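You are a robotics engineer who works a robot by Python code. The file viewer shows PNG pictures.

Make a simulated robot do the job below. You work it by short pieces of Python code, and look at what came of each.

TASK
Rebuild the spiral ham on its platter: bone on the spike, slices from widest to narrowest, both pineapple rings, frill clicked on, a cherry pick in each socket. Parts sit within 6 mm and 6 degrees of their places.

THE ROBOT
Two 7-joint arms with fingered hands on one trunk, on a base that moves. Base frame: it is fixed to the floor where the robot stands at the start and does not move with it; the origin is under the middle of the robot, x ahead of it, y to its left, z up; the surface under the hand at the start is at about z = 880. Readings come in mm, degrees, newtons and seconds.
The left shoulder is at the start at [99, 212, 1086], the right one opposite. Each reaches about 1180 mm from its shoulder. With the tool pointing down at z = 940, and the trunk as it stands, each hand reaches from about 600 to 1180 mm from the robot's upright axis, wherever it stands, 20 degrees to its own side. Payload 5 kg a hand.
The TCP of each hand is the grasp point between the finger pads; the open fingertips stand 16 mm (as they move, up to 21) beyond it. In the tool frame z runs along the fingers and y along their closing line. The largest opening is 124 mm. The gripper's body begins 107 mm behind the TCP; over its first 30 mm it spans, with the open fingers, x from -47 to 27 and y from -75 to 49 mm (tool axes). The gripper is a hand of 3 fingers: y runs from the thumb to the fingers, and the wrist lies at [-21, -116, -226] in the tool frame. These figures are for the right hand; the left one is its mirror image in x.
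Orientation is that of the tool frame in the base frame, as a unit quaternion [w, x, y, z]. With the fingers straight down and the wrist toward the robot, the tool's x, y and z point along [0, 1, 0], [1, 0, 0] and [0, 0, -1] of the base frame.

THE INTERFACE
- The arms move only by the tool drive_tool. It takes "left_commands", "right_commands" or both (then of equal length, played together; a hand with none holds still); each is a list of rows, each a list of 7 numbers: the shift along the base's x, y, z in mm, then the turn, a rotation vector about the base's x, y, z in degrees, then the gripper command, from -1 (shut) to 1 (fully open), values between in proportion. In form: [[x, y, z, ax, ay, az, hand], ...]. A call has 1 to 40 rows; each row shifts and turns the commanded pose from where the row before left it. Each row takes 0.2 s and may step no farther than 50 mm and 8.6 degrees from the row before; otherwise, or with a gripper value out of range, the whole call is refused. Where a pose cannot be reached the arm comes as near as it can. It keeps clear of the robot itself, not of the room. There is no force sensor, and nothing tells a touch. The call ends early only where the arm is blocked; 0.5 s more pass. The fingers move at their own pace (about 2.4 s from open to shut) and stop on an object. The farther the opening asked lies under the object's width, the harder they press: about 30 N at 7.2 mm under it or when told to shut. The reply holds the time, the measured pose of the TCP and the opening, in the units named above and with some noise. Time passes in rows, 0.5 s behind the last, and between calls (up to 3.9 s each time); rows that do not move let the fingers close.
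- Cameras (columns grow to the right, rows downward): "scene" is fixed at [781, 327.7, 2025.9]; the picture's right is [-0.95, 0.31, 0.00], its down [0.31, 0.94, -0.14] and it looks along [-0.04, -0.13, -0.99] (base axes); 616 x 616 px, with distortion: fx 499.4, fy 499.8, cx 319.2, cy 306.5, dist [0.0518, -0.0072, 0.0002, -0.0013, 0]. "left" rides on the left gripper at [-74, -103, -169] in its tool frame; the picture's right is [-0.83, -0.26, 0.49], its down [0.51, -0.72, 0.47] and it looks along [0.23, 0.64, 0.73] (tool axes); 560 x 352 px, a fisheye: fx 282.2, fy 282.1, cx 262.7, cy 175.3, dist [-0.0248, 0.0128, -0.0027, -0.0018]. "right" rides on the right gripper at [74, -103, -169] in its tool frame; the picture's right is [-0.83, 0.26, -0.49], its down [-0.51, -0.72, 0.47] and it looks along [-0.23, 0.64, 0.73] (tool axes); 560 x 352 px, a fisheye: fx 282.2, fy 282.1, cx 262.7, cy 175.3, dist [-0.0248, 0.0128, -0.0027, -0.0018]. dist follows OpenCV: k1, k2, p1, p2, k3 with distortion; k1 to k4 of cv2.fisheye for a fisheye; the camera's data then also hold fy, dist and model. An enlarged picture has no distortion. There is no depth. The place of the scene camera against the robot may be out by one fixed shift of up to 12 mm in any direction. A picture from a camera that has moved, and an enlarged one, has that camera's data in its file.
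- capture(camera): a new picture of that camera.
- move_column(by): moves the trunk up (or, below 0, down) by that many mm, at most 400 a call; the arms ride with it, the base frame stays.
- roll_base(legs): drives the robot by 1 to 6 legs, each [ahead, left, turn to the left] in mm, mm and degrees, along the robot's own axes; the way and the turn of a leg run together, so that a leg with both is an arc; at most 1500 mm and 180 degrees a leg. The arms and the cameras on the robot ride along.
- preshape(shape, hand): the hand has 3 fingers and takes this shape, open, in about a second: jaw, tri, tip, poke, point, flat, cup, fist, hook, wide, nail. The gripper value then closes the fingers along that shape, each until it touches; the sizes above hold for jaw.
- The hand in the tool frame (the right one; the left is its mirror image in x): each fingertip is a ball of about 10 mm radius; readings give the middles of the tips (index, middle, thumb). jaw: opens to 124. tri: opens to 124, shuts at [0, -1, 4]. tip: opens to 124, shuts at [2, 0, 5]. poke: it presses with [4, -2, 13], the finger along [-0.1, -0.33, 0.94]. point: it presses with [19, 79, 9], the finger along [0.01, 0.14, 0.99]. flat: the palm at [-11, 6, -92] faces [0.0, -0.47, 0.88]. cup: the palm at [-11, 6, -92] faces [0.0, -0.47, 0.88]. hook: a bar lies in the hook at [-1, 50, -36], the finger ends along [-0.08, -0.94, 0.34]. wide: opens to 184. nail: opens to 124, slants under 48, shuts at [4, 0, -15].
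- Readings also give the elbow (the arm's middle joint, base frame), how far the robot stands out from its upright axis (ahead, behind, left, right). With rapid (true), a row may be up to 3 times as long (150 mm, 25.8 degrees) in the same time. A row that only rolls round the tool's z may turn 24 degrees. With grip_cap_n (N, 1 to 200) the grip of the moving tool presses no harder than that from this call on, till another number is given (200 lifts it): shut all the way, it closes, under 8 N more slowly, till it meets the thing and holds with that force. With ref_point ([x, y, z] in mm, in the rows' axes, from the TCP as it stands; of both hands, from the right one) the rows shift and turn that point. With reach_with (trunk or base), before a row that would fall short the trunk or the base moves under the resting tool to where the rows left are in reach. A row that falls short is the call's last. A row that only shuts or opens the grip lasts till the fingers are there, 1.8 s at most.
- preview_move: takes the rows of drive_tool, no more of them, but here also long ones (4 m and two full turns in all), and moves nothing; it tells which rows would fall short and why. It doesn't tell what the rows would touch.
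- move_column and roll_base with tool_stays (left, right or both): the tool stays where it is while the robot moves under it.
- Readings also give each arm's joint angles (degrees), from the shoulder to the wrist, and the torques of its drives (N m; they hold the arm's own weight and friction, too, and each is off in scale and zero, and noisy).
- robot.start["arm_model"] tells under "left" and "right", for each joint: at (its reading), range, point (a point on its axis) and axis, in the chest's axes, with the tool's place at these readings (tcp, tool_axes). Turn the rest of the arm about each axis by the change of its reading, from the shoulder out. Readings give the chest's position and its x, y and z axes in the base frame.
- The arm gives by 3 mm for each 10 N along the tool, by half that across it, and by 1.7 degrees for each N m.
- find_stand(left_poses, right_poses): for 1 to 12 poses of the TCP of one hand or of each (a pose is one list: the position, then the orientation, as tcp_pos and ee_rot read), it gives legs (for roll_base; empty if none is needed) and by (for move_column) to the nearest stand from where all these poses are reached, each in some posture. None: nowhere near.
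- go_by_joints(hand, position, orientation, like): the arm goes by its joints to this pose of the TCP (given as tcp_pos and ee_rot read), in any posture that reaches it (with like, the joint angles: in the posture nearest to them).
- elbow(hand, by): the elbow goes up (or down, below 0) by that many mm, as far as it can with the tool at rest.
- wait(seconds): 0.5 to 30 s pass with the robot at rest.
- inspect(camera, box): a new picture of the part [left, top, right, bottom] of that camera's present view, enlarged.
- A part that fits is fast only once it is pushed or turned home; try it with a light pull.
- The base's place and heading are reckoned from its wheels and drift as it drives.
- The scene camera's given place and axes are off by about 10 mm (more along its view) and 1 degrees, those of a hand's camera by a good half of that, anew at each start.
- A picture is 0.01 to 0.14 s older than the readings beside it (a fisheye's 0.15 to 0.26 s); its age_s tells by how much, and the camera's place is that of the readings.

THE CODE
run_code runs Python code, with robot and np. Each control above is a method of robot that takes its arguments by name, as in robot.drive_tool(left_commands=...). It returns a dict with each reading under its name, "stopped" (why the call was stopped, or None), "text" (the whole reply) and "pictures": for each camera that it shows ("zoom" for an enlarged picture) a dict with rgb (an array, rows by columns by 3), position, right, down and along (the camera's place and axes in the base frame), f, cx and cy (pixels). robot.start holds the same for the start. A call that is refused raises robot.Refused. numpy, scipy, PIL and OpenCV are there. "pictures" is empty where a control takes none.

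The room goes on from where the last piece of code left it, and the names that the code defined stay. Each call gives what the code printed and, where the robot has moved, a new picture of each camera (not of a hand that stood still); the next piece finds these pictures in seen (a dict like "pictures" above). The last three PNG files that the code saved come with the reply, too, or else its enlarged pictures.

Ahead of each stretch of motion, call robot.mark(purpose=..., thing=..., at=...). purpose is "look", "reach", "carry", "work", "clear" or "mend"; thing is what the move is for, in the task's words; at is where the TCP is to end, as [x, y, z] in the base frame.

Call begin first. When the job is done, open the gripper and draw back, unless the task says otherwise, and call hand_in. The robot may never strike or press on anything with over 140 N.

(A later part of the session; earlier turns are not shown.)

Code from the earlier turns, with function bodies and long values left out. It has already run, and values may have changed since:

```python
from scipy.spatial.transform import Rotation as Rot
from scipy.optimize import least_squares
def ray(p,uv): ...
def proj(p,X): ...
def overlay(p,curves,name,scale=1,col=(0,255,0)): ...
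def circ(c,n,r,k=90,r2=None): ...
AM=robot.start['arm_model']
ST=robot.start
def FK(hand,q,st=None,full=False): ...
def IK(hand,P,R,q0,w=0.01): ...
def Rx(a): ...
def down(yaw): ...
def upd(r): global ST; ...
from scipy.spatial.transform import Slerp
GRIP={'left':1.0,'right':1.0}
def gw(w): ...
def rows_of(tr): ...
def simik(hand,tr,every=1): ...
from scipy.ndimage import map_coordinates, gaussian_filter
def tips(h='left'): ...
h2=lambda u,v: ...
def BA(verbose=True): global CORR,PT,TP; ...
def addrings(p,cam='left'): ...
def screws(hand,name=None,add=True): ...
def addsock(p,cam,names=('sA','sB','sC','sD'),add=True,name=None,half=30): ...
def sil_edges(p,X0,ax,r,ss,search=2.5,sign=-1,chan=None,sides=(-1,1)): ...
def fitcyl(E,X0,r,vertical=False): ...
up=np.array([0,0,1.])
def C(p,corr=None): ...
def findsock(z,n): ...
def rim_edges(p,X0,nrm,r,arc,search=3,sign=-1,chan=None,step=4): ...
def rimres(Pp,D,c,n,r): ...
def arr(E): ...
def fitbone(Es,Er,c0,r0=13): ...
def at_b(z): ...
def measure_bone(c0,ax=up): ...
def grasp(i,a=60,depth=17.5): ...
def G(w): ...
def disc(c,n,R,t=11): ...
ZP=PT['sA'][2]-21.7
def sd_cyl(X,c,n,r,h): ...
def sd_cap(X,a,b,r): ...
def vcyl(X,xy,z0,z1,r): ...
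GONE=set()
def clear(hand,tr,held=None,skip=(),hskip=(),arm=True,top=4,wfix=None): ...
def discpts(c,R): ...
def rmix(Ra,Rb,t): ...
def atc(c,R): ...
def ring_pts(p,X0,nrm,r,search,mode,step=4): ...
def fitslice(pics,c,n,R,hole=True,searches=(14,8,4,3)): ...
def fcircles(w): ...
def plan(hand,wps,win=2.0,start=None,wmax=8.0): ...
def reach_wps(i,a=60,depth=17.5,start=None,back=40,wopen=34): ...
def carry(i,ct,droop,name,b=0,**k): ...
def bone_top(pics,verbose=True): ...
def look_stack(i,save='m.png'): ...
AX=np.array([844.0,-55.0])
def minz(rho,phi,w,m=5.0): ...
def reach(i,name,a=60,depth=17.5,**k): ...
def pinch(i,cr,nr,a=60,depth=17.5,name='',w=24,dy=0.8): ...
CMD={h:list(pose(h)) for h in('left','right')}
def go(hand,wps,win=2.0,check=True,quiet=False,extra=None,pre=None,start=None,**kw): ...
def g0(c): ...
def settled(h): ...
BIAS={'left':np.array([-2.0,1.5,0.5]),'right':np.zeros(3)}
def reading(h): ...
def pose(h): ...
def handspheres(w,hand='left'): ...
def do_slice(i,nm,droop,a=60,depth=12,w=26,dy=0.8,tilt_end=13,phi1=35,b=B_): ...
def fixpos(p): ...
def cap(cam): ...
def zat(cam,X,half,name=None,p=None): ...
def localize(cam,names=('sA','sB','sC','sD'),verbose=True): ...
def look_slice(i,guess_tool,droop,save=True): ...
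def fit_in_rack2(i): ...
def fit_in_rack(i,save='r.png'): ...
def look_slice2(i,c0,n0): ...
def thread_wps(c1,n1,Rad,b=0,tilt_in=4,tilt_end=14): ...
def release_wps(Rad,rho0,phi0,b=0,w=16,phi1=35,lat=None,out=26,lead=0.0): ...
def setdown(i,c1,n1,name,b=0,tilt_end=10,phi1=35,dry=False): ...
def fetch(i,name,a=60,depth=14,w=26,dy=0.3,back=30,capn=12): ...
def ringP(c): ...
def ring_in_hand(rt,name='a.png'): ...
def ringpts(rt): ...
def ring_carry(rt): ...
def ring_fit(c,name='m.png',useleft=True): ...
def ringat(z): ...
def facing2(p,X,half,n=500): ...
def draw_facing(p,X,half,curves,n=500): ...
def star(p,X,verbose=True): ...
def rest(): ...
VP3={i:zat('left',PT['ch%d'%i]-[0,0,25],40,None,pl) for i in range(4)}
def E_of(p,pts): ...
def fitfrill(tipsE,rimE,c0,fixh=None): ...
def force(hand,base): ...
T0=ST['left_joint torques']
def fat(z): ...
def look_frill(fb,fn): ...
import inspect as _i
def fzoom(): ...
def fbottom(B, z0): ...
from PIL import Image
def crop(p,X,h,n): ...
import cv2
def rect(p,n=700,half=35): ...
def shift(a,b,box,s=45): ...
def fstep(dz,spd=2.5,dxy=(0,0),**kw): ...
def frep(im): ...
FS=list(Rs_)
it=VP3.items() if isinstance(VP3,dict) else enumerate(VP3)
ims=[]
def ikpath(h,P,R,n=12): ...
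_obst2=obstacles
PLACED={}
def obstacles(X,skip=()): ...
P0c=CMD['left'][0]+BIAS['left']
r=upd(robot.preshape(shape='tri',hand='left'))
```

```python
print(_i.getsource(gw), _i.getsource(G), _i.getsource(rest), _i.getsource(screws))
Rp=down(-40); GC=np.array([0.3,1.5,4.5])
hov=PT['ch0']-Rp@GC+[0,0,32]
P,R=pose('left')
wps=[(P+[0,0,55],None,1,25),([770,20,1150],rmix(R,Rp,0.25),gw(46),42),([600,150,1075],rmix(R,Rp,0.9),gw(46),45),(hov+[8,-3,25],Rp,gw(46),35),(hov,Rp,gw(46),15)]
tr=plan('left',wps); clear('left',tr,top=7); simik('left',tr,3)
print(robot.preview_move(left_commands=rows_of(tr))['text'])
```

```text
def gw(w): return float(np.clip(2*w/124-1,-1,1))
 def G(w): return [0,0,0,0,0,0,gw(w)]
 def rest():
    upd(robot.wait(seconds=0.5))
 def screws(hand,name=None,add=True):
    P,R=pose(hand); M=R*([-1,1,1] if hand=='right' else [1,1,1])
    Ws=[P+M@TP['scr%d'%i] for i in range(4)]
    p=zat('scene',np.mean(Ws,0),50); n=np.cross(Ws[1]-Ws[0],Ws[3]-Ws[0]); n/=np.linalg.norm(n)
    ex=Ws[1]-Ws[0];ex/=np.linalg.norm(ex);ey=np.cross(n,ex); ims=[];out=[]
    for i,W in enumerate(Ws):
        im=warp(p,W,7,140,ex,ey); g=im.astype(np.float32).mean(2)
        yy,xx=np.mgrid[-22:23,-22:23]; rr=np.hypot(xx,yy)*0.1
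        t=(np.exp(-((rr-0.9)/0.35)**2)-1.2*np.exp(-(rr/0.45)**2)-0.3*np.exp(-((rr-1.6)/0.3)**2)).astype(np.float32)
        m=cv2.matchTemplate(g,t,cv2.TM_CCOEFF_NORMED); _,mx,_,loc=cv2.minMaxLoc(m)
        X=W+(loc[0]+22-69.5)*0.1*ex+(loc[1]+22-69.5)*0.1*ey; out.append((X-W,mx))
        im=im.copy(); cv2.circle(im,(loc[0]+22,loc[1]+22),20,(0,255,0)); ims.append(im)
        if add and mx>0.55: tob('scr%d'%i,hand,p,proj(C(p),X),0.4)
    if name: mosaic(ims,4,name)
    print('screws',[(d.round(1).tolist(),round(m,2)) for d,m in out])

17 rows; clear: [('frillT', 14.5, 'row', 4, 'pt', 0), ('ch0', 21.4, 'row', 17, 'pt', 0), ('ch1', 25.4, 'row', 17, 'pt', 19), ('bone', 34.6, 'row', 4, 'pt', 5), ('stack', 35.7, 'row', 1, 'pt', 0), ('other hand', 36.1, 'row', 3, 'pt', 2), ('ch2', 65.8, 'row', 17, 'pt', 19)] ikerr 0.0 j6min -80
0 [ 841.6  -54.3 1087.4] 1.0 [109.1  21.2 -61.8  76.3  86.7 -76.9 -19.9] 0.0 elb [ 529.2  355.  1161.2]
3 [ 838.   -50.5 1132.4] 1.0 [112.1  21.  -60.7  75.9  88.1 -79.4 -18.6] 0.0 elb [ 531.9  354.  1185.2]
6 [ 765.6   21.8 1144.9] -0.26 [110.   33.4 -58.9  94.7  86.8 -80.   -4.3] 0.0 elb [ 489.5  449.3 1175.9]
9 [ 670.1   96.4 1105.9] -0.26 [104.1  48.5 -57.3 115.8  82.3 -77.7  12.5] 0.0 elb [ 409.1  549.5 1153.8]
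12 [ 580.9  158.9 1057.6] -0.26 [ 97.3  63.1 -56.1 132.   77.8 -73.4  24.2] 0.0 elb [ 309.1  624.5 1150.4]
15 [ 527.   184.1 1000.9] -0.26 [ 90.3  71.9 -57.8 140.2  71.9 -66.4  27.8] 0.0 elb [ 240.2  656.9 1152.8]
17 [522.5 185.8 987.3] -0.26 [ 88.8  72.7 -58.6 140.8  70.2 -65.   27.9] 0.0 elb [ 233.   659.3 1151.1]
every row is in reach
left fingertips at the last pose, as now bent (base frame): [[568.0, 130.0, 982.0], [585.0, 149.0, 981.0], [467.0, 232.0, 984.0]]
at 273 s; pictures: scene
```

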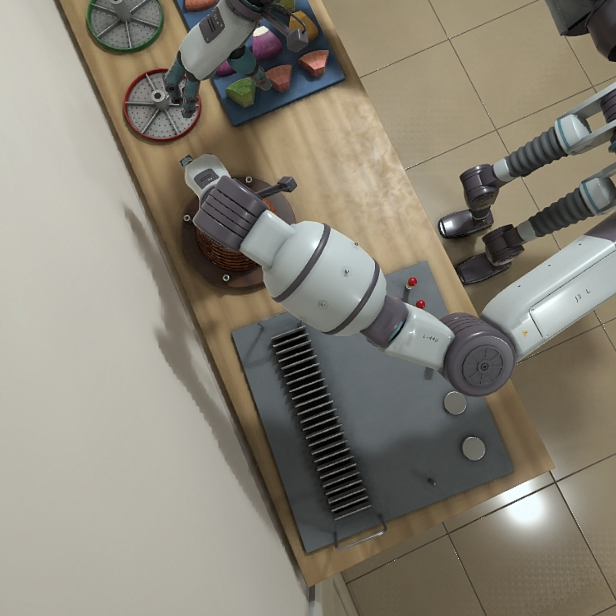

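```python
Rp=down(-45); hov=PT['ch0']-Rp@GC+[0,0,32]
P,R=pose('left')
wps=[(P+[0,0,65],None,1,25),([770,20,1155],rmix(R,Rp,0.25),gw(46),42),([600,150,1075],rmix(R,Rp,0.9),gw(46),45),(hov+[8,-3,25],Rp,gw(46),35),(hov,Rp,gw(46),15)]
tr=plan('left',wps); c=clear('left',tr,top=4); assert c>12
robot.mark(purpose='reach',thing='cherry pick',at=[float(v) for v in hov])
go('left',wps); rest()
print(ST['left_fingertips'],ST['left_gripper_width'])
A=zat('left',PT['ch0']+[0,0,-12],55,None); overlay(A,[circ(PT['ch0']+[0,0,5],up,9.5),circ(PT['ch0']+[0,0,-5],up,9.5),circ(np.r_[PT['ch0'][:2],912.5],up,7)],'a.png',2)
S_=zat('scene',np.r_[AX,980],170,None,localize('scene')); overlay(S_,[],'b.png',2)
```

```text
17 rows; clear: [('frillT', 19.0, 'row', 4, 'pt', 5), ('ch0', 21.4, 'row', 17, 'pt', 0), ('ch1', 22.7, 'row', 17, 'pt', 19), ('other hand', 33.5, 'row', 3, 'pt', 2)] ikerr 0.0 j6min -81
17 rows
t 277.4 stopped None left [522.5 185.7 987.4] z [0.001, -0.002, -1.0] y [0.706, -0.708, 0.002] w 45.5
  q [87.8, 72.9, -57.5, 139.8, 73.8, -63.4, 21.3] elbow [229.9, 660.5, 1146.5] chest [58.2, 0.2, 1229.4] base [1.5, 0.2, -0.1]
  bias [-2.   1.1 -0.2]
[[-11.5, 31.8, 5.0], [12.1, 33.6, 5.5], [0.3, -34.1, 4.2]] 45.5
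scene tied to ['sA', 'sB', 'sC', 'sD'] [0.01, 0.01, -0.02, -0.02, -0.11, 0.23] res 0.13
at 278 s; pictures: scene, left, a.png, b.png
```

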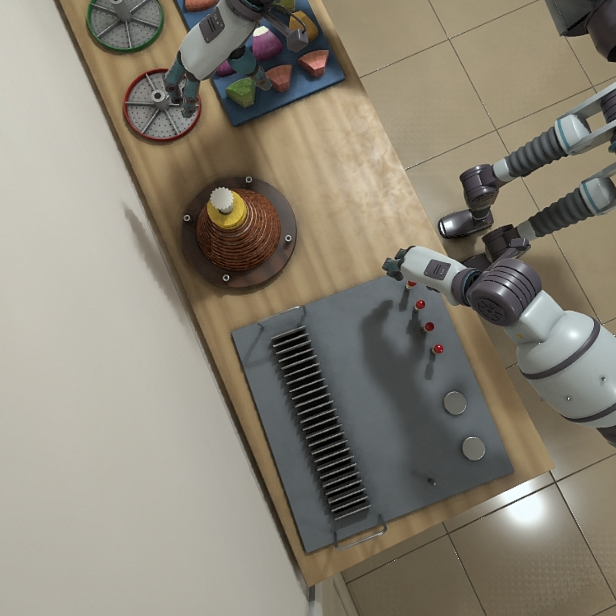

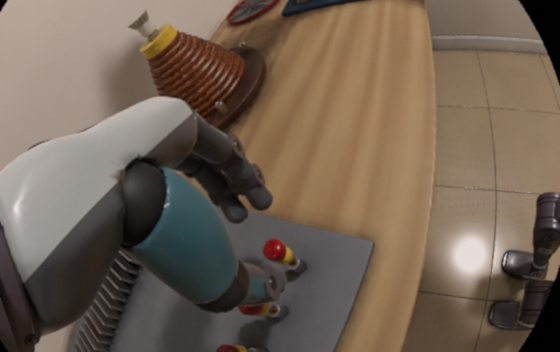

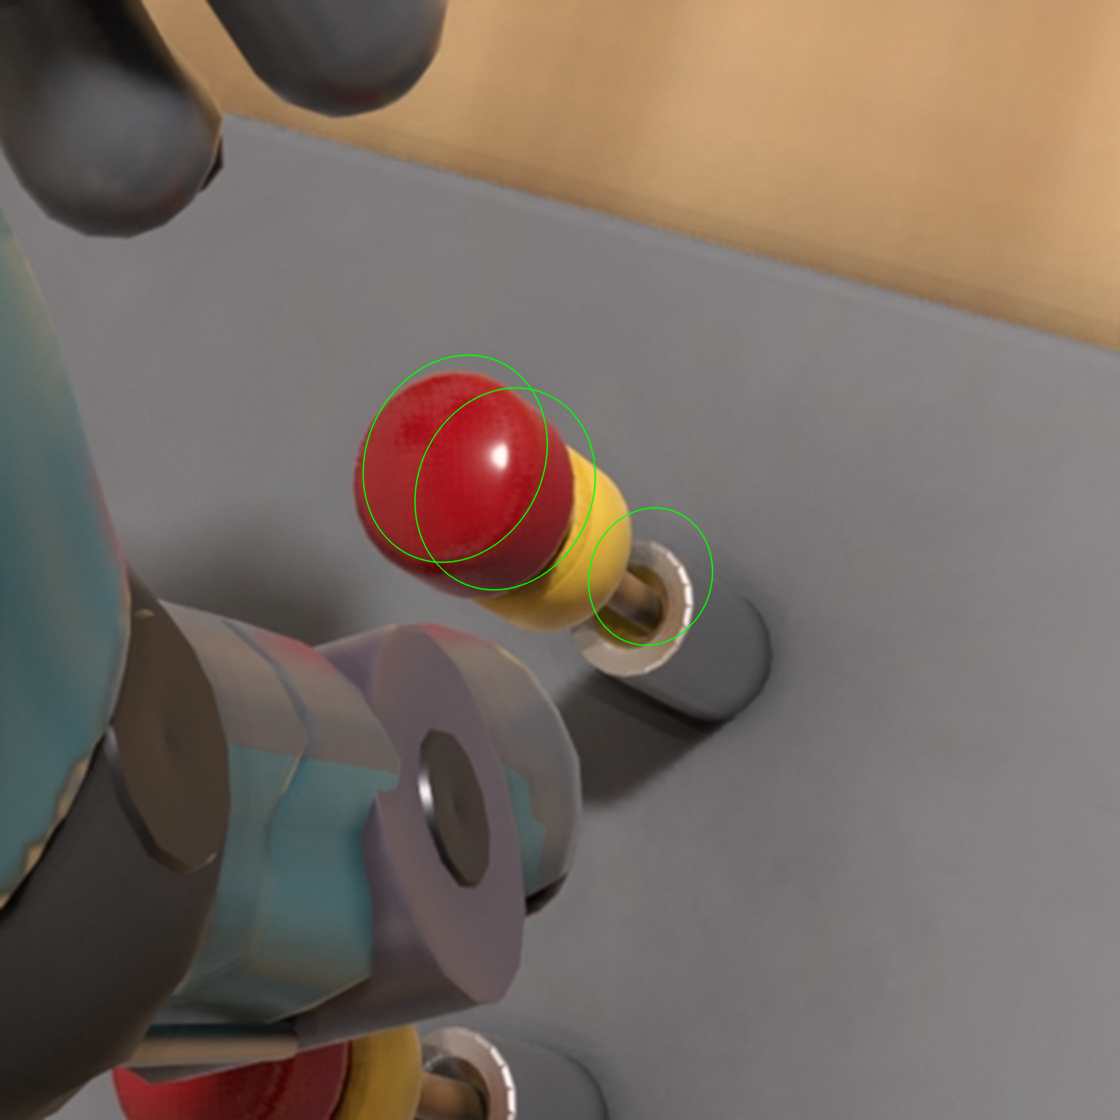

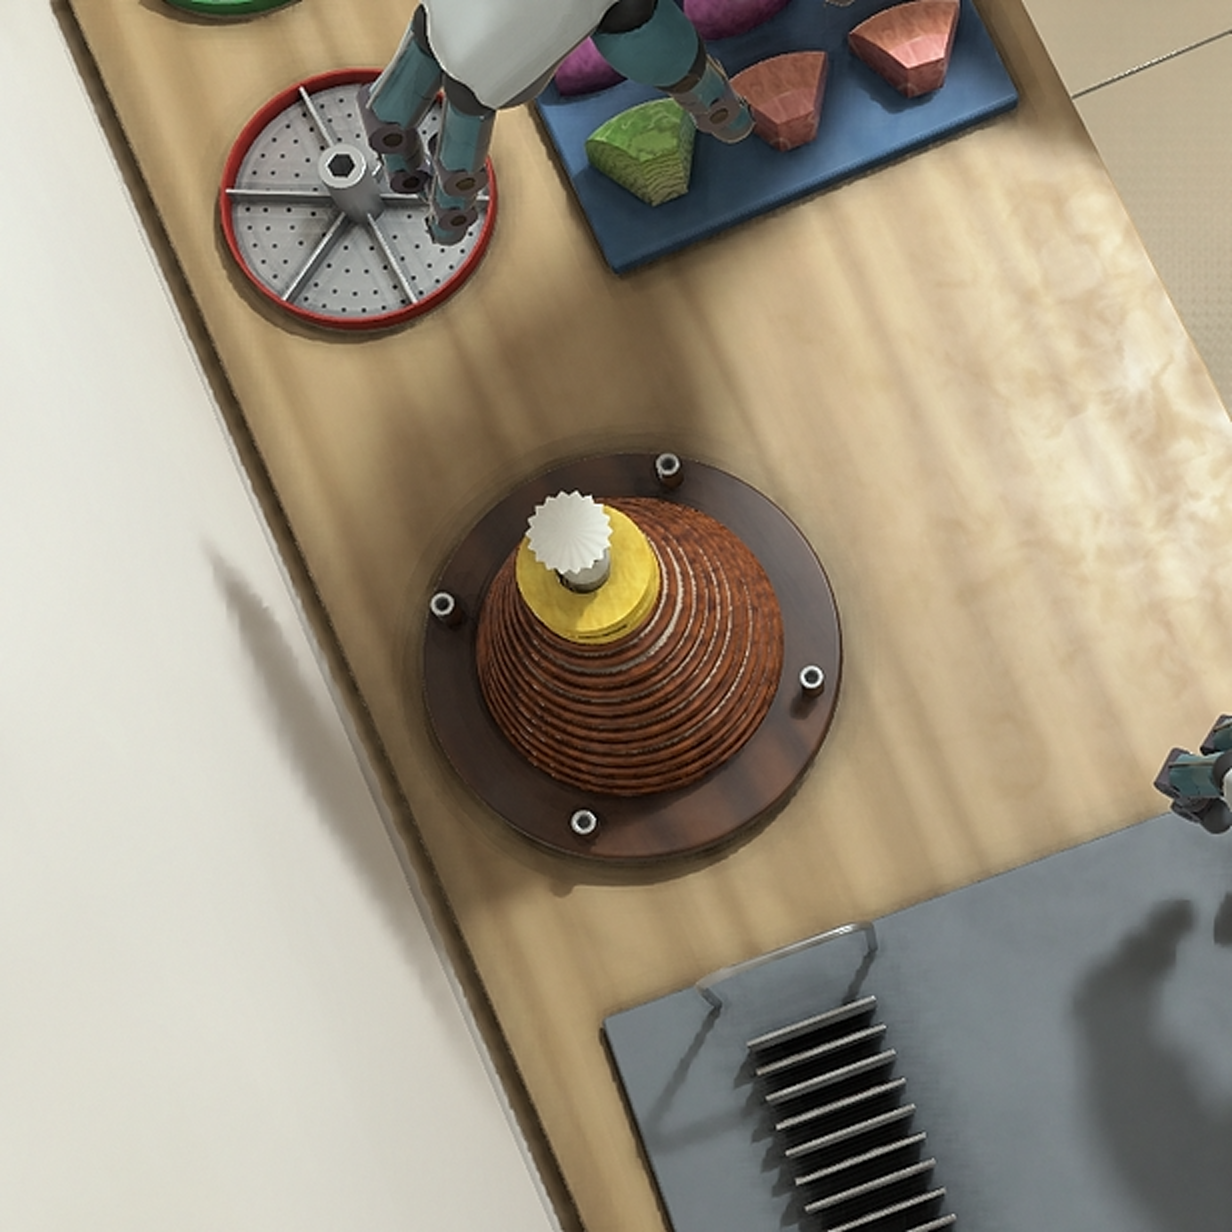

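```python
def contour_pts(score,level,seed_uv,maxd,step=3):
    m=(score>level).astype(np.uint8); m=cv2.morphologyEx(m,cv2.MORPH_OPEN,np.ones((3,3),np.uint8))
    n,lab,st,cen=cv2.connectedComponentsWithStats(m)
    ok=[i for i in range(1,n) if st[i,4]>40 and np.linalg.norm(cen[i]-seed_uv)<maxd]
    if not ok: return np.zeros((0,2)),np.zeros((0,2))
    i=max(ok,key=lambda i:st[i,4]/(1+np.linalg.norm(cen[i]-seed_uv)/maxd*3)); cs,_=cv2.findContours((lab==i).astype(np.uint8),cv2.RETR_EXTERNAL,cv2.CHAIN_APPROX_NONE)
    c=max(cs,key=len)[:,0].astype(float); cs_=np.stack([gaussian_filter(c[:,k],3,mode='wrap') for k in(0,1)],1)
    t=np.roll(cs_,-1,0)-np.roll(cs_,1,0); nr=np.stack([-t[:,1],t[:,0]],1); nr/=np.linalg.norm(nr,axis=1,keepdims=True)+1e-9
    if np.mean(np.einsum('ij,ij->i',nr,cs_-cs_.mean(0)))<0: nr=-nr
    return cs_[::step],nr[::step]
def refine_edge(im,uv,nr,w=5):
    s=np.linspace(-w,w,41); out=[]; outc=[]
    for u,n in zip(uv,nr):
        X=u+s[:,None]*n; pr=np.stack([map_coordinates(im[...,k],[X[:,1],X[:,0]],order=1,mode='nearest') for k in range(3)],1)
        a=pr[:6].mean(0);b=pr[-6:].mean(0); t=np.clip((pr-a)@(b-a)/max(((b-a)**2).sum(),1),0,1)
        out.append(u+n*(w-t.mean()*2*w)); outc.append(b)
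    return np.array(out).reshape(-1,2),np.array(outc).reshape(-1,3)
def pick_edges(p,c,n=up):
    q=C(p); im=gaussian_filter(p['rgb'].astype(float),(0.7,0.7,0)); Rr,Gg,Bb=im[...,0],im[...,1],im[...,2]; S=im.sum(2)+15
    sc=np.linalg.norm(np.ravel(proj(q,c+q['right']))-np.ravel(proj(q,c))); out={}
    red=(Rr-np.maximum(Gg,Bb)*1.0)/S; red=np.where(Gg-Bb>0.16*S,0,red)
    yel=(Gg-Bb)/S
    for nm,score,lev,X in(('red',red,0.24,c),('yel',yel,0.2,c-n*13)):
        uv,nr=contour_pts(score,lev,np.ravel(proj(q,X)),14*sc,step=max(2,int(sc*0.8)))
        uv,oc=refine_edge(im,uv,nr,max(3,0.9*sc))
        if nm=='yel' and len(uv):
            keep=(oc[:,0]-np.maximum(oc[:,1],oc[:,2]))/(oc.sum(1)+15)<0.16; uv=uv[keep]
        out[nm]=(q['position'],np.array([ray(q,u) for u in uv]).reshape(-1,3),uv)
    return out
PR=dict(rc=9.5,sb=-5.5,st=4.0,hd=4.5,cf=1.0,rk=8.5,k0=-18.0,k1=-7.5)
def prof(nm,P=None):
    P=P or PR
    if nm=='red':
        a=np.linspace(0,np.pi/2,9); return np.array([(P['sb']-P['cf'],P['rc']-P['cf']),(P['sb'],P['rc'])]+[(P['st']+P['hd']*np.sin(t),P['rc']*np.cos(t)) for t in a])
    return np.array([(P['k0']-0.7,P['rk']-0.7),(P['k0'],P['rk']),(P['k1'],P['rk'])])
_th=np.radians(np.arange(0,360,4.0))
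def raydist(o,D,c,n,pf):
    """signed distance of rays from the convex solid of revolution (by its support function)"""
    e1=np.cross(D,n); e1/=np.linalg.norm(e1,axis=1,keepdims=True); e2=np.cross(D,e1)
    U=np.cos(_th)[None,:,None]*e1[:,None]+np.sin(_th)[None,:,None]*e2[:,None]; un=U@n; ur=np.sqrt(np.maximum(0,1-un**2))
    h=(un[...,None]*pf[:,0]+ur[...,None]*pf[:,1]).max(2)
    return (U@(o-c)-h).max(1)
def nvec(t): v=np.array([np.tan(np.radians(t[0])),np.tan(np.radians(t[1])),1]); return v/np.linalg.norm(v)
views=[(A,PT['ch0']),(VP3[0],PT['ch0']),(VP3[1],PT['ch1']),(VP3[2],PT['ch2'])]
for k in(1,2,3): views.append((zat('scene',PT['ch%d'%k]+[0,0,-10],45),PT['ch%d'%k]))
EE=[pick_edges(p,c) for p,c in views]; print([(len(e['red'][1]),len(e['yel'][1])) for e in EE])
keys=['rc','sb','hd','cf','rk','k0']
def f(x):
    P=dict(PR,**dict(zip(keys,x[:len(keys)]))); P['st']=-P['sb']; r=[]
    for j,(e,(p,c)) in enumerate(zip(EE,views)):
        y=x[len(keys)+5*j:][:5]; n=nvec(y[3:])
        for nm in('red','yel'):
            if len(e[nm][1]): r.append(raydist(e[nm][0],e[nm][1],c+y[:3],n,prof(nm,P)))
        r.append(np.r_[y[:3]*[0.05,0.05,0.3],y[3:]*0.1])
    return np.concatenate(r)
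s=least_squares(f,np.r_[[9.5,-4.5,4.5,1,8.5,-18],np.zeros(5*len(views))],loss='cauchy',f_scale=0.2,diff_step=None,max_nfev=25)
print(dict(zip(keys,s.x.round(2)))); print(s.x[len(keys):].reshape(-1,5).round(1),np.median(np.abs(s.fun)))
PRf=dict(PR,**dict(zip(keys,s.x))); PRf['st']=-PRf['sb']
def pickcurves(c,n,P=None,L=None):
    P=P or PR; cu=[circ(c+n*P['st'],n,P['rc']),circ(c+n*P['sb'],n,P['rc']),circ(c+n*P['k0'],n,P['rk'])]
    cu.append(np.linspace(c+n*(P['st']+P['hd']),c-n*(L or 38),20)); return cu
ims=[]
for j,(e,(p,c)) in enumerate(zip(EE,views)):
    y=s.x[len(keys)+5*j:][:5]; im=np.array(Image.fromarray(p['rgb']).resize((p['rgb'].shape[1]*2,)*2,Image.BICUBIC))
    for cu in pickcurves(c+y[:3],nvec(y[3:]),PRf): cv2.polylines(im,[((proj(C(p),cu)+.5)*2).astype(np.int32)],False,(0,255,0))
    for nm in e:
        for u in e[nm][2]: cv2.circle(im,tuple(((u+.5)*2).astype(int)),1,(0,200,255),-1)
    u=((np.ravel(proj(C(p),c+[0,0,-15]))+.5)*2).astype(int); ims.append(np.array(Image.fromarray(im).crop((u[0]-250,u[1]-250,u[0]+250,u[1]+250))))
ims.append(ims[0]*0)
Image.fromarray(np.vstack([np.hstack(ims[:4]),np.hstack(ims[4:])])).save('m.png')
```

```text
[(76, 32), (81, 43), (85, 41), (113, 50), (86, 0), (87, 0), (89, 0)]
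{'rc': np.float64(9.2), 'sb': np.float64(-4.36), 'hd': np.float64(0.8), 'cf': np.float64(28.0), 'rk': np.float64(8.08), 'k0': np.float64(-21.91)}
[[ 0.9  1.5  0.1 -7.8  1. ]
 [-0.3 -0.4 -0.6  7.5  6.1]
 [ 0.2  1.   0.1  9.   5. ]
 [ 0.6  1.   0.   8.6  3.3]
 [ 0.1  0.3  0.1 10.7  3.8]
 [ 1.   0.2 -0.1  5.5  1.1]
 [ 0.4  0.1  0.1  8.4  0.7]] 0.08004709442457703
at 278 s; pictures: m.png
```

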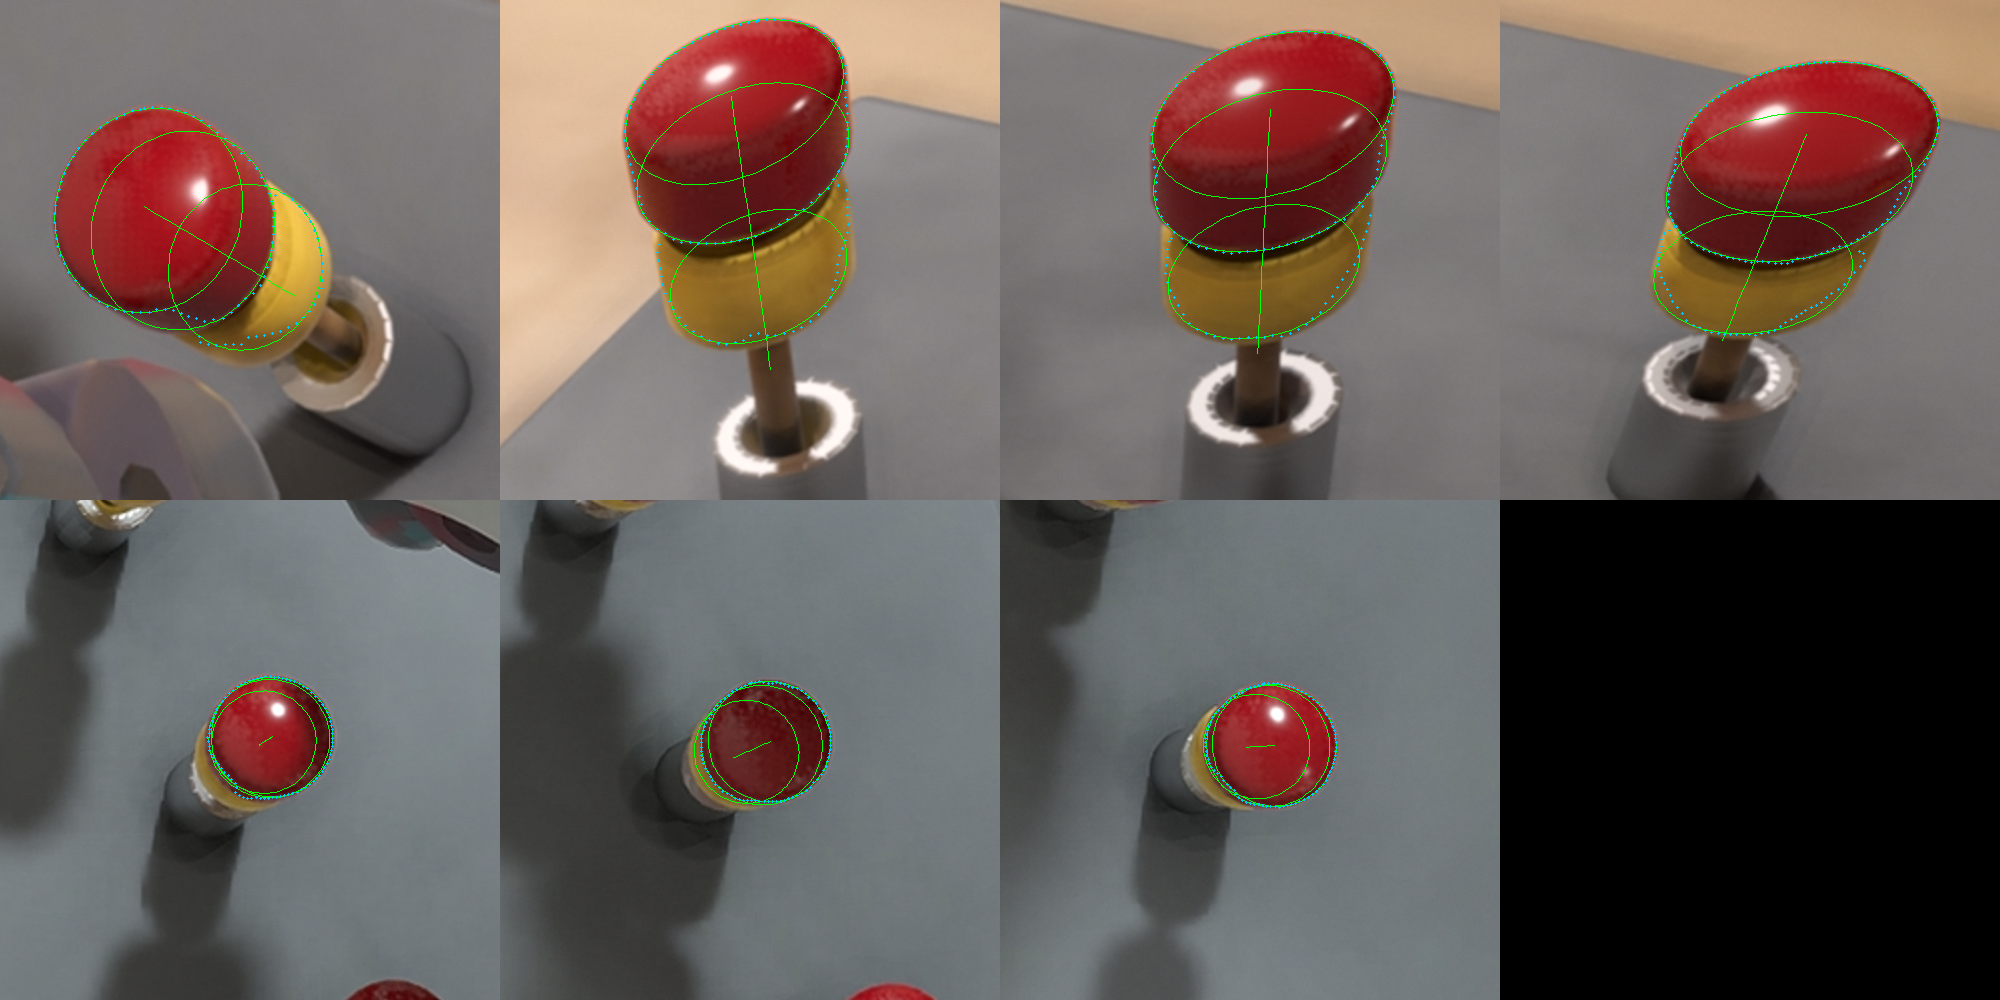

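```python
PR=dict(rc=9.5,sb=-5.0,st=5.0,hd=3.0,cf=1.0,rk=8.5,k0=-18.0,k1=-9.0,rs=2.0,L=58.0)
def prof(nm,P=None):
    P=P or PR
    if nm=='red':
        a=np.linspace(0,np.pi/2,7); return np.array([(P['sb']-P['cf'],P['rc']-P['cf']),(P['sb'],P['rc'])]+[(P['st']+P['hd']*np.sin(t),P['rc']*np.cos(t)) for t in a])
    if nm=='yel': return np.array([(P['k0']-1,P['rk']-1),(P['k0'],P['rk']),(P['k1'],P['rk'])])
    return np.array([(-P['L'],0.3),(-P['L']+P.get('tl',4),P['rs']),(P['k0'],P['rs'])])
def hull(q,c,n,pf):
    pts=np.vstack([circ(c+n*s,n,max(r,0.01)) for s,r in pf]); return cv2.convexHull(proj(q,pts).astype(np.float32))[:,0]
def inside_ok(nm,a):
    S=a.sum()+15
    if nm=='red': return (a[0]-max(a[1],a[2]))/S>0.13 and (a[1]-a[2])/S<0.12
    if nm=='yel': return (a[1]-a[2])/S>0.13
    return (a[0]-a[2])/S>0.06
def pick_edges(p,c,n,sr=1.5,P=None,smin=-36,parts=('red','yel','stem')):
    q=C(p); im=gaussian_filter(p['rgb'].astype(float),(0.7,0.7,0)); H,W=im.shape[:2]; out={}; above=[]
    sc=np.linalg.norm(np.ravel(proj(q,c+q['right']))-np.ravel(proj(q,c)))
    for nm in('red','yel','stem'):
        pf=prof(nm,P)
        if nm=='stem' and smin>pf[0,0]: pf=np.array([(smin,pf[1,1]),pf[2]])
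        h=hull(q,c,n,pf); hc=np.vstack([h,h[:1]]); d=np.r_[0,np.cumsum(np.linalg.norm(np.diff(hc,axis=0),axis=1))]; t=np.arange(0,d[-1],sc*(0.8 if nm!='stem' else 0.6))
        at=lambda t:np.stack([np.interp(t%d[-1],d,hc[:,k]) for k in(0,1)],1)
        uv=at(t); tg=at(t+1.5)-at(t-1.5); nr=np.stack([-tg[:,1],tg[:,0]],1); nr/=np.linalg.norm(nr,axis=1,keepdims=True)
        if np.mean(np.einsum('ij,ij->i',nr,uv-h.mean(0)))<0: nr=-nr
        ad=np.ravel(proj(q,c-n*30))-np.ravel(proj(q,c-n*20)); ad/=np.linalg.norm(ad); E=[]
        if nm in parts:
          for u,v in zip(uv,nr):
            if u.min()<8 or u[0]>W-8 or u[1]>H-8: continue
            if any(cv2.pointPolygonTest(a,(float(u[0]),float(u[1])),True)>-1.0*sc for a in above): continue
            if nm=='stem' and smin>-(P or PR)['L'] and abs(v@ad)>0.3: continue
            s=np.linspace(-sr,sr,41)*sc; X=u+s[:,None]*v; pr=np.stack([map_coordinates(im[...,k],[X[:,1],X[:,0]],order=1,mode='nearest') for k in range(3)],1)
            g=gaussian_filter(np.linalg.norm(np.gradient(np.c_[pr,pr[:,0]-pr[:,1],pr[:,1]-pr[:,2]],axis=0),axis=1),1.0)*np.exp(-0.5*(s/sc/sr/1.2)**2); j=g.argmax()
            if j in(0,40): continue
            Xi=X[j]-v*0.9*sc; a=np.array([map_coordinates(im[...,k],[[Xi[1]],[Xi[0]]],order=1,mode='nearest')[0] for k in range(3)])
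            if inside_ok(nm,a): E.append(X[j])
        above.append(h); E=np.array(E).reshape(-1,2)
        out[nm]=(q['position'],np.array([ray(q,u) for u in E]).reshape(-1,3),E)
    return out
def pres(e,c,n,P=None):
    return np.concatenate([np.zeros(0)]+[raydist(e[nm][0],e[nm][1],c,n,prof(nm,P)) for nm in e if len(e[nm][1])])
def showpick(items,name='m.png',n_=500,half=38,P=None,mid=-20):
    ims=[]
    for p,c,n,e in items:
        q=C(p); sc=np.linalg.norm(np.ravel(proj(q,c+q['right']))-np.ravel(proj(q,c))); k=n_/(2*half*sc); u0=np.ravel(proj(q,c+n*mid))-half*sc
        im=cv2.warpAffine(p['rgb'],np.array([[k,0,-k*u0[0]],[0,k,-k*u0[1]]]),(n_,n_),flags=cv2.INTER_CUBIC)
        for nm in('red','yel','stem'):
            cv2.polylines(im,[((hull(q,c,n,prof(nm,P))-u0)*k*16).astype(np.int32)],True,(0,255,0),1,cv2.LINE_AA,4)
            if e:
                for u in e[nm][2]: cv2.circle(im,tuple(((u-u0)*k).round().astype(int)),1,(0,200,255),-1)
        ims.append(im)
    w=min(4,len(ims))
    while len(ims)%w: ims.append(ims[0]*0)
    Image.fromarray(np.vstack([np.hstack(ims[i:i+w]) for i in range(0,len(ims),w)])).save(name)
keys=['sb','hd','rc','rk','k0','rs']; x=np.r_[[PR[k] for k in keys],np.tile([0.5,1.0,0,0,0],len(views))]
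def unp(x):
    P=dict(PR,**dict(zip(keys,x[:len(keys)]))); P['st']=-P['sb']; Y=x[len(keys):].reshape(-1,5); return P,[(c+y[:3],nvec(y[3:])) for (p,c),y in zip(views,Y)],Y
for sr in(2.2,1.3,0.9):
    P,cn,Y=unp(x); EE=[pick_edges(p,c,n,sr,P) for (p,_),(c,n) in zip(views,cn)]
    def f(x):
        P,cn,Y=unp(x); return np.concatenate([pres(e,c,n,P) for e,(c,n) in zip(EE,cn)]+[(Y*[0.05,0.05,0.4,0.15,0.15]).ravel()])
    s=least_squares(f,x,loss='cauchy',f_scale=0.25,max_nfev=12); x=s.x
P,cn,Y=unp(x); print({k:round(float(v),2) for k,v in P.items()}); print(Y.round(1),np.median(np.abs(s.fun)))
showpick([(p,c,n,e) for (p,_),(c,n),e in zip(views,cn,EE)],P=P)
```

```text
{'rc': 9.26, 'sb': -4.22, 'st': 4.22, 'hd': 3.69, 'cf': 1.0, 'rk': 8.52, 'k0': -20.63, 'k1': -9.0, 'rs': 1.94, 'L': 58.0}
[[ 0.6  1.6  0.2 -3.8 -1.1]
 [ 1.   0.9  0.6  5.3  3.6]
 [ 0.7  1.3  0.4  6.9  3.3]
 [ 3.5  2.1  2.6  8.7  2.7]
 [ 0.4  0.5 -0.1  3.3 -0. ]
 [ 1.   0.1 -0.   3.2 -0.1]
 [ 0.7  0.2 -0.   3.2 -0.7]] 0.0474087733604982
at 278 s; pictures: m.png
```

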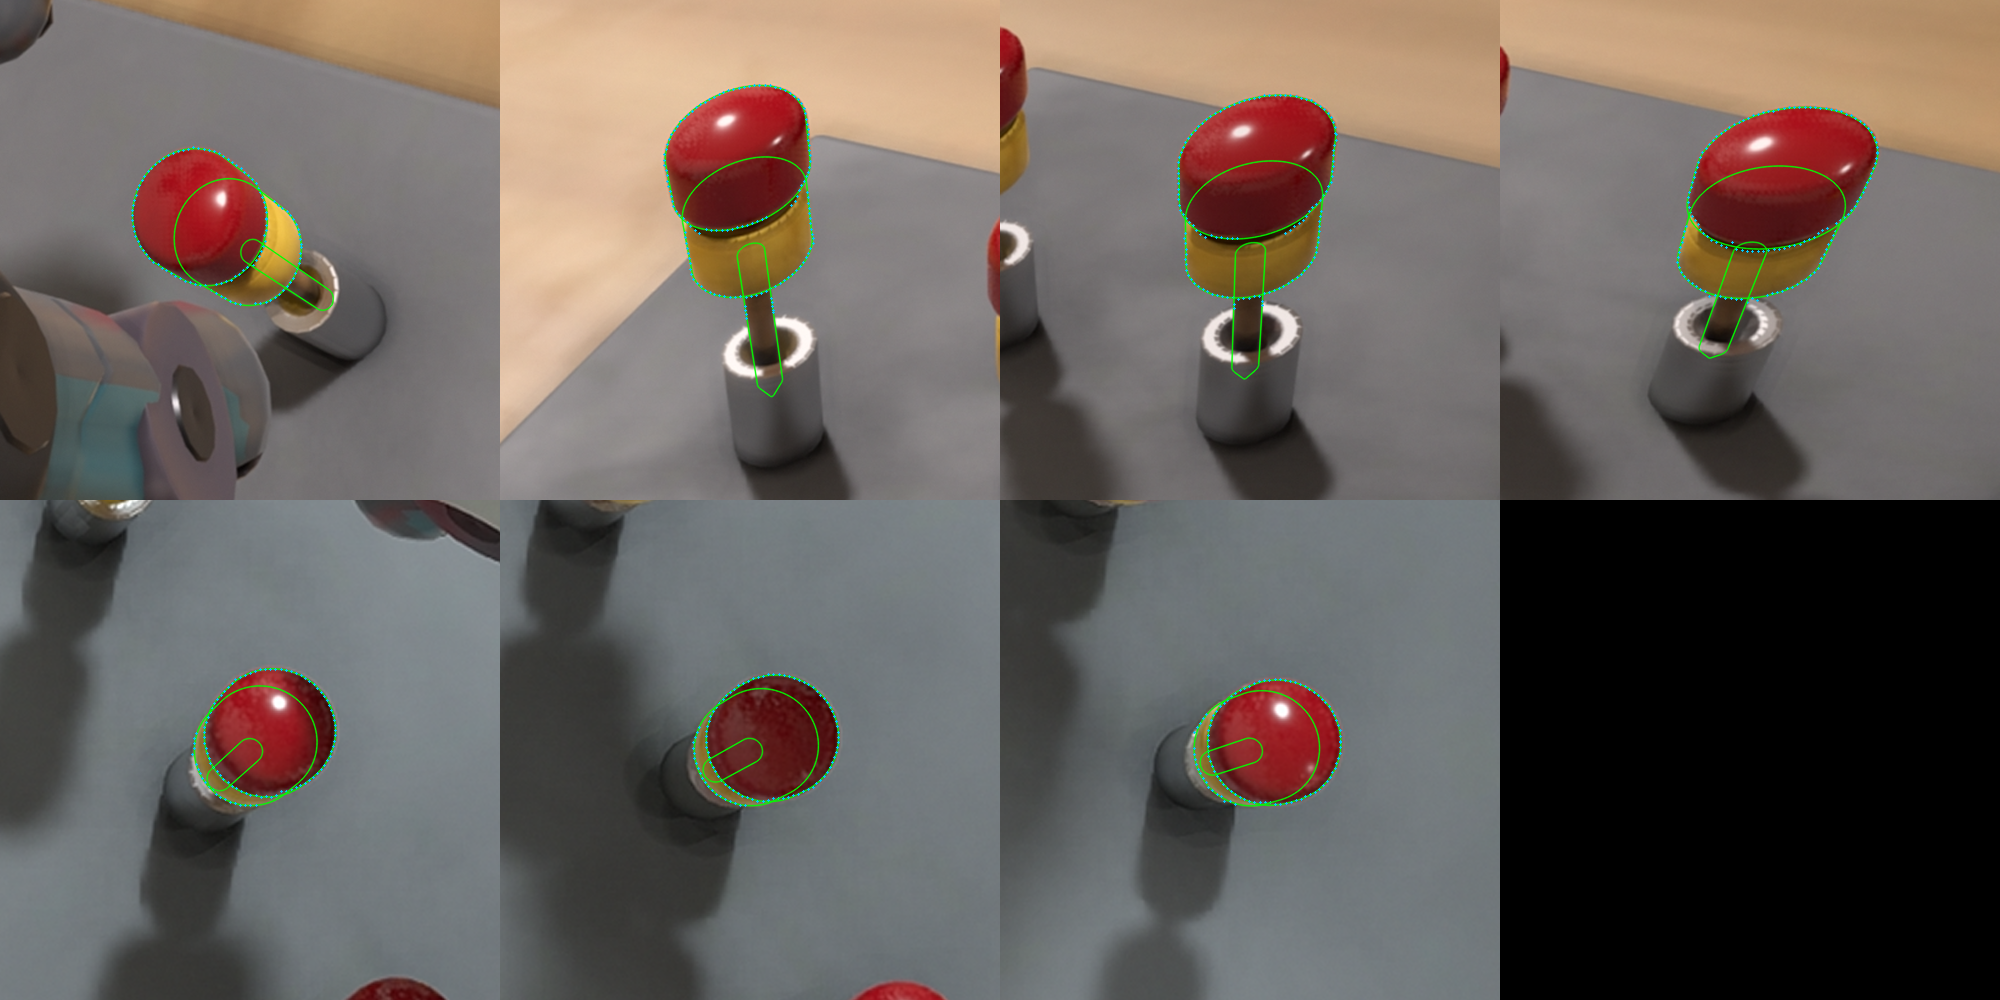

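```python
pid=[0,0,1,2,1,2,3]
x=np.r_[[-4.2,3.7,9.26,8.52,-18,1.95],np.tile([0.5,1.0,0],len(views)),np.zeros(8)]
def unp(x):
    P=dict(PR,**dict(zip(keys,x[:6]))); P['st']=-P['sb']; P['k1']=P['k0']+9; Y=x[6:-8].reshape(-1,3); T=x[-8:].reshape(4,2); return P,[(c+y,nvec(T[k])) for (p,c),y,k in zip(views,Y,pid)],Y,T
for sr in(1.6,1.1,0.8):
    P,cn,Y,T=unp(x); EE=[pick_edges(p,c,n,sr,P) for (p,_),(c,n) in zip(views,cn)]
    def f(x):
        P,cn,Y,T=unp(x); return np.concatenate([pres(e,c,n,P) for e,(c,n) in zip(EE,cn)]+[(Y*[0.05,0.05,0.2]).ravel(),T.ravel()*0.03])
    s=least_squares(f,x,loss='soft_l1',f_scale=0.2,max_nfev=12); x=s.x
P,cn,Y,T=unp(x); print({k:round(float(v),2) for k,v in P.items()}); print(Y.round(1),T.round(1),np.median(np.abs(s.fun)))
showpick([(p,c,n,e) for (p,_),(c,n),e in zip(views,cn,EE)],P=P)
PRn=P
```

```text
{'rc': 9.21, 'sb': -4.24, 'st': 4.24, 'hd': 5.04, 'cf': 1.0, 'rk': 8.41, 'k0': -18.33, 'k1': -9.33, 'rs': 1.94, 'L': 58.0}
[[ 0.5  1.6  0.2]
 [ 2.1  2.1  1.5]
 [ 1.2  1.7  0.7]
 [ 2.   1.5  0.9]
 [ 0.4  0.5 -0.2]
 [ 1.1  0.2  0.1]
 [ 0.6  0.2 -0.2]] [[ 0.1 -1.8]
 [ 1.6 -0.5]
 [ 1.9  0.1]
 [ 1.4 -0.8]] 0.05807749316836386
at 278 s; pictures: m.png
```

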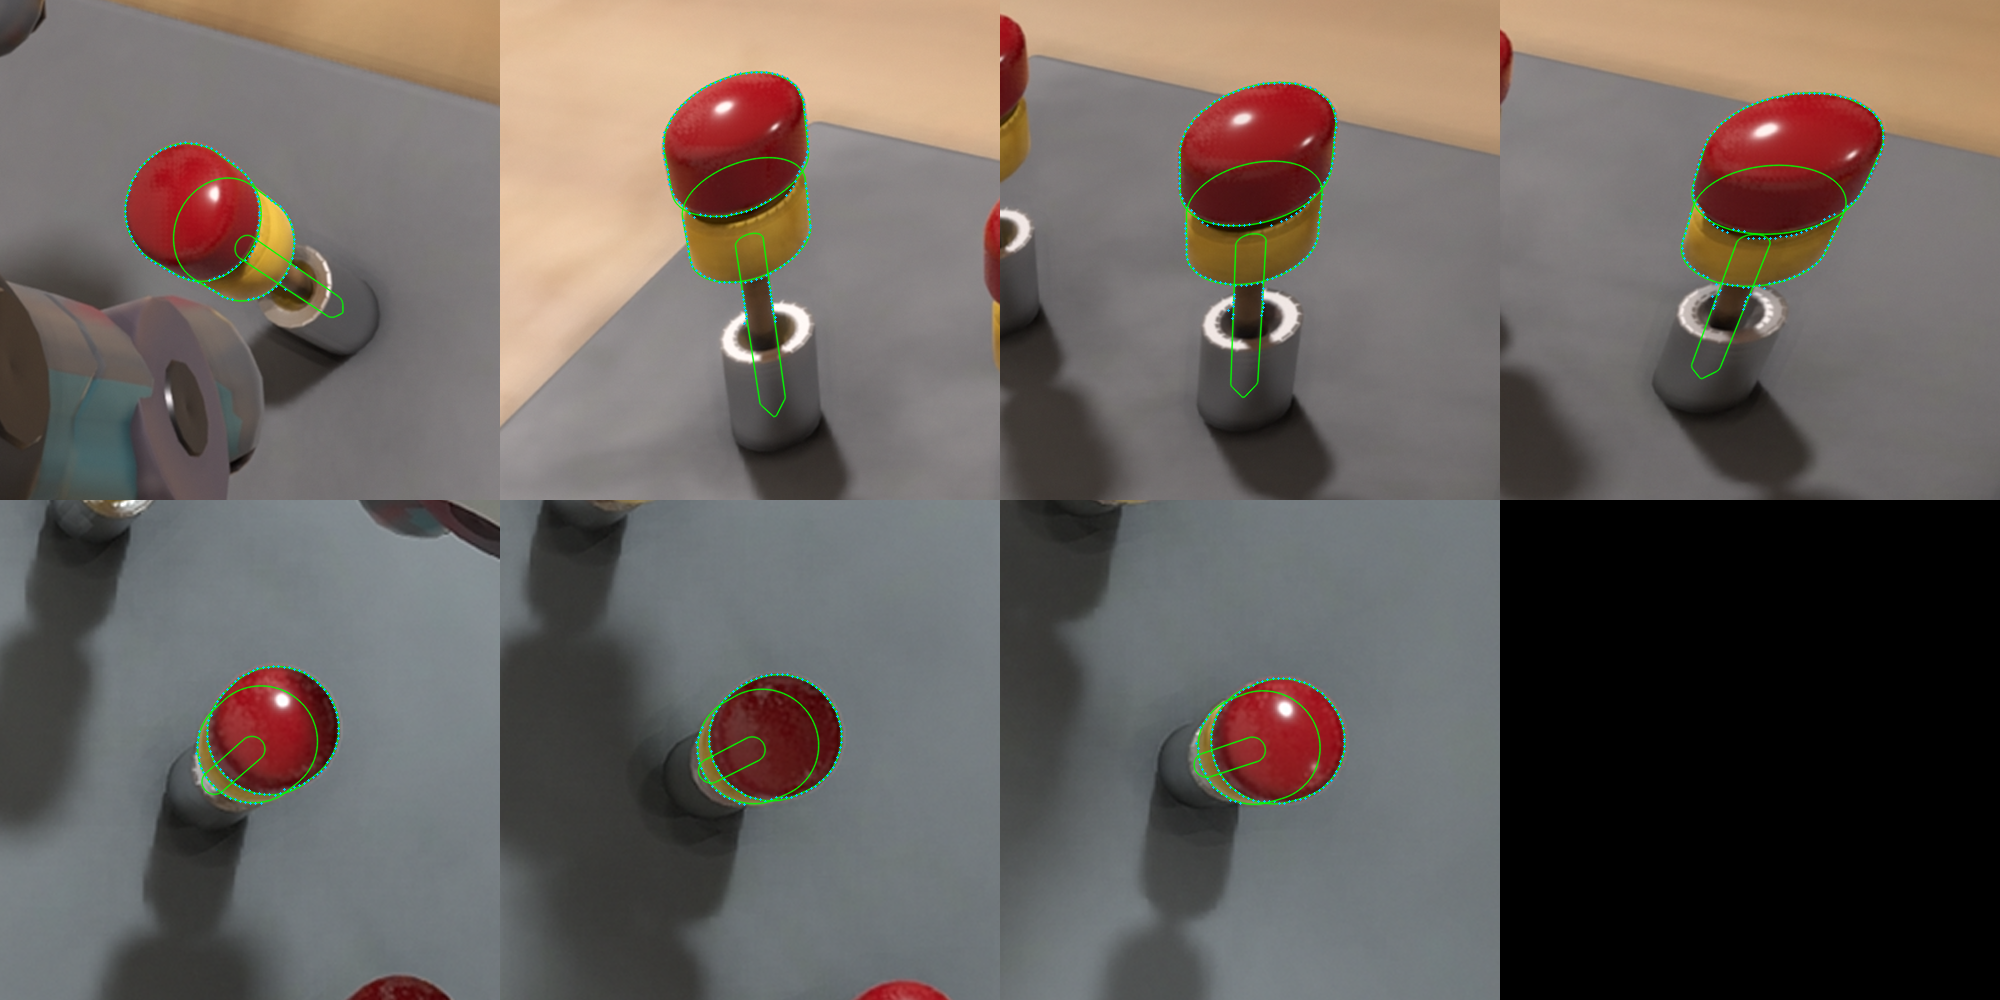

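```python
PR=PRn
def fitpick(ps,c,n=up,srs=(2.2,1.3,0.9),wz=0.5,wt=0.08,wxy=0.02,smin=-36,parts=('red','yel','stem'),name='m.png',half=38,mid=-20,n_=600):
    c0=np.array(c,float); t0=np.degrees(np.arctan2(n[:2],n[2])); x=np.r_[c0,t0]
    for sr in srs:
        EE=[pick_edges(p,x[:3],nvec(x[3:]),sr,PR,smin,parts) for p in ps]
        f=lambda x:np.concatenate([pres(e,x[:3],nvec(x[3:]),PR) for e in EE]+[(x[:3]-c0)*[wxy,wxy,wz],(x[3:]-t0)*wt])
        s=least_squares(f,x,loss='cauchy',f_scale=0.25,max_nfev=15); x=s.x
    print('pick',x[:3].round(1),'lean',x[3:].round(1),'edges',[[len(e[k][1]) for k in e] for e in EE],'med %.2f'%np.median(np.abs(s.fun)))
    if name: showpick([(p,x[:3],nvec(x[3:]),e) for p,e in zip(ps,EE)],name,n_=n_,half=half,mid=mid)
    return x[:3],nvec(x[3:])
c,n=fitpick([A],PT['ch0']+[0.5,1.6,0.2],nvec([0.1,-1.8]),name=None)
cu=c-n*48+up*48; print('upright',cu)
GC=np.array([0.3,1.5,5.5]); tgt=cu-Rp@GC
wps=[(tgt+[0,0,20],Rp,gw(46),12),(tgt,Rp,gw(36),10)]
tr=plan('left',wps); clear('left',tr,top=4)
robot.mark(purpose='reach',thing='cherry pick',at=[float(v) for v in tgt])
go('left',wps,extra=[[0,0,0,0,0,0,-1]],grip_cap_n=10); rest()
print(ST['left_fingertips'],ST['left_gripper_width']); print(tips('left'))
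A=zat('left',cu+[0,0,-15],45,None); overlay(A,[],'a.png',2)
c,n=fitpick([A],cu); P,R=pose('left'); print('in tool',R.T@(c-P))
```

```text
pick [524.3 186.7 950.9] lean [ 0.2 -1.9] edges [[81, 32, 2]] med 0.07
upright [524.2 188.2 950.9]
5 rows; clear: [('ch0', 5.4, 'row', 4, 'pt', 0), ('ch1', 13.6, 'row', 4, 'pt', 10), ('table', 47.4, 'row', 5, 'pt', 19), ('ch2', 56.1, 'row', 5, 'pt', 11)] ikerr 0.0 j6min -63
6 rows
t 281.0 stopped None left [522.6 188.7 956.6] z [-0.001, -0.003, -1.0] y [0.706, -0.708, 0.001] w 9.6
  q [86.4, 73.7, -60.9, 139.5, 70.2, -60.0, 21.0] elbow [222.6, 665.2, 1148.9] chest [58.9, -0.9, 1228.0] base [1.5, 0.2, -0.1]
  bias [-2.2  0.7  0.1]
[[-13.3, 12.3, 4.4], [13.4, 12.3, 5.0], [0.1, -14.8, 2.5]] 9.4
[[521.9 170.6 952.3]
 [540.8 189.5 951.6]
 [512.2 199.3 954.1]]
pick [523.2 188.  950.7] lean [-0.5 -1.2] edges [[56, 19, 4]] med 0.05
in tool [-0.1  0.9  5.9]
at 282 s; pictures: scene, left, a.png, m.png
```

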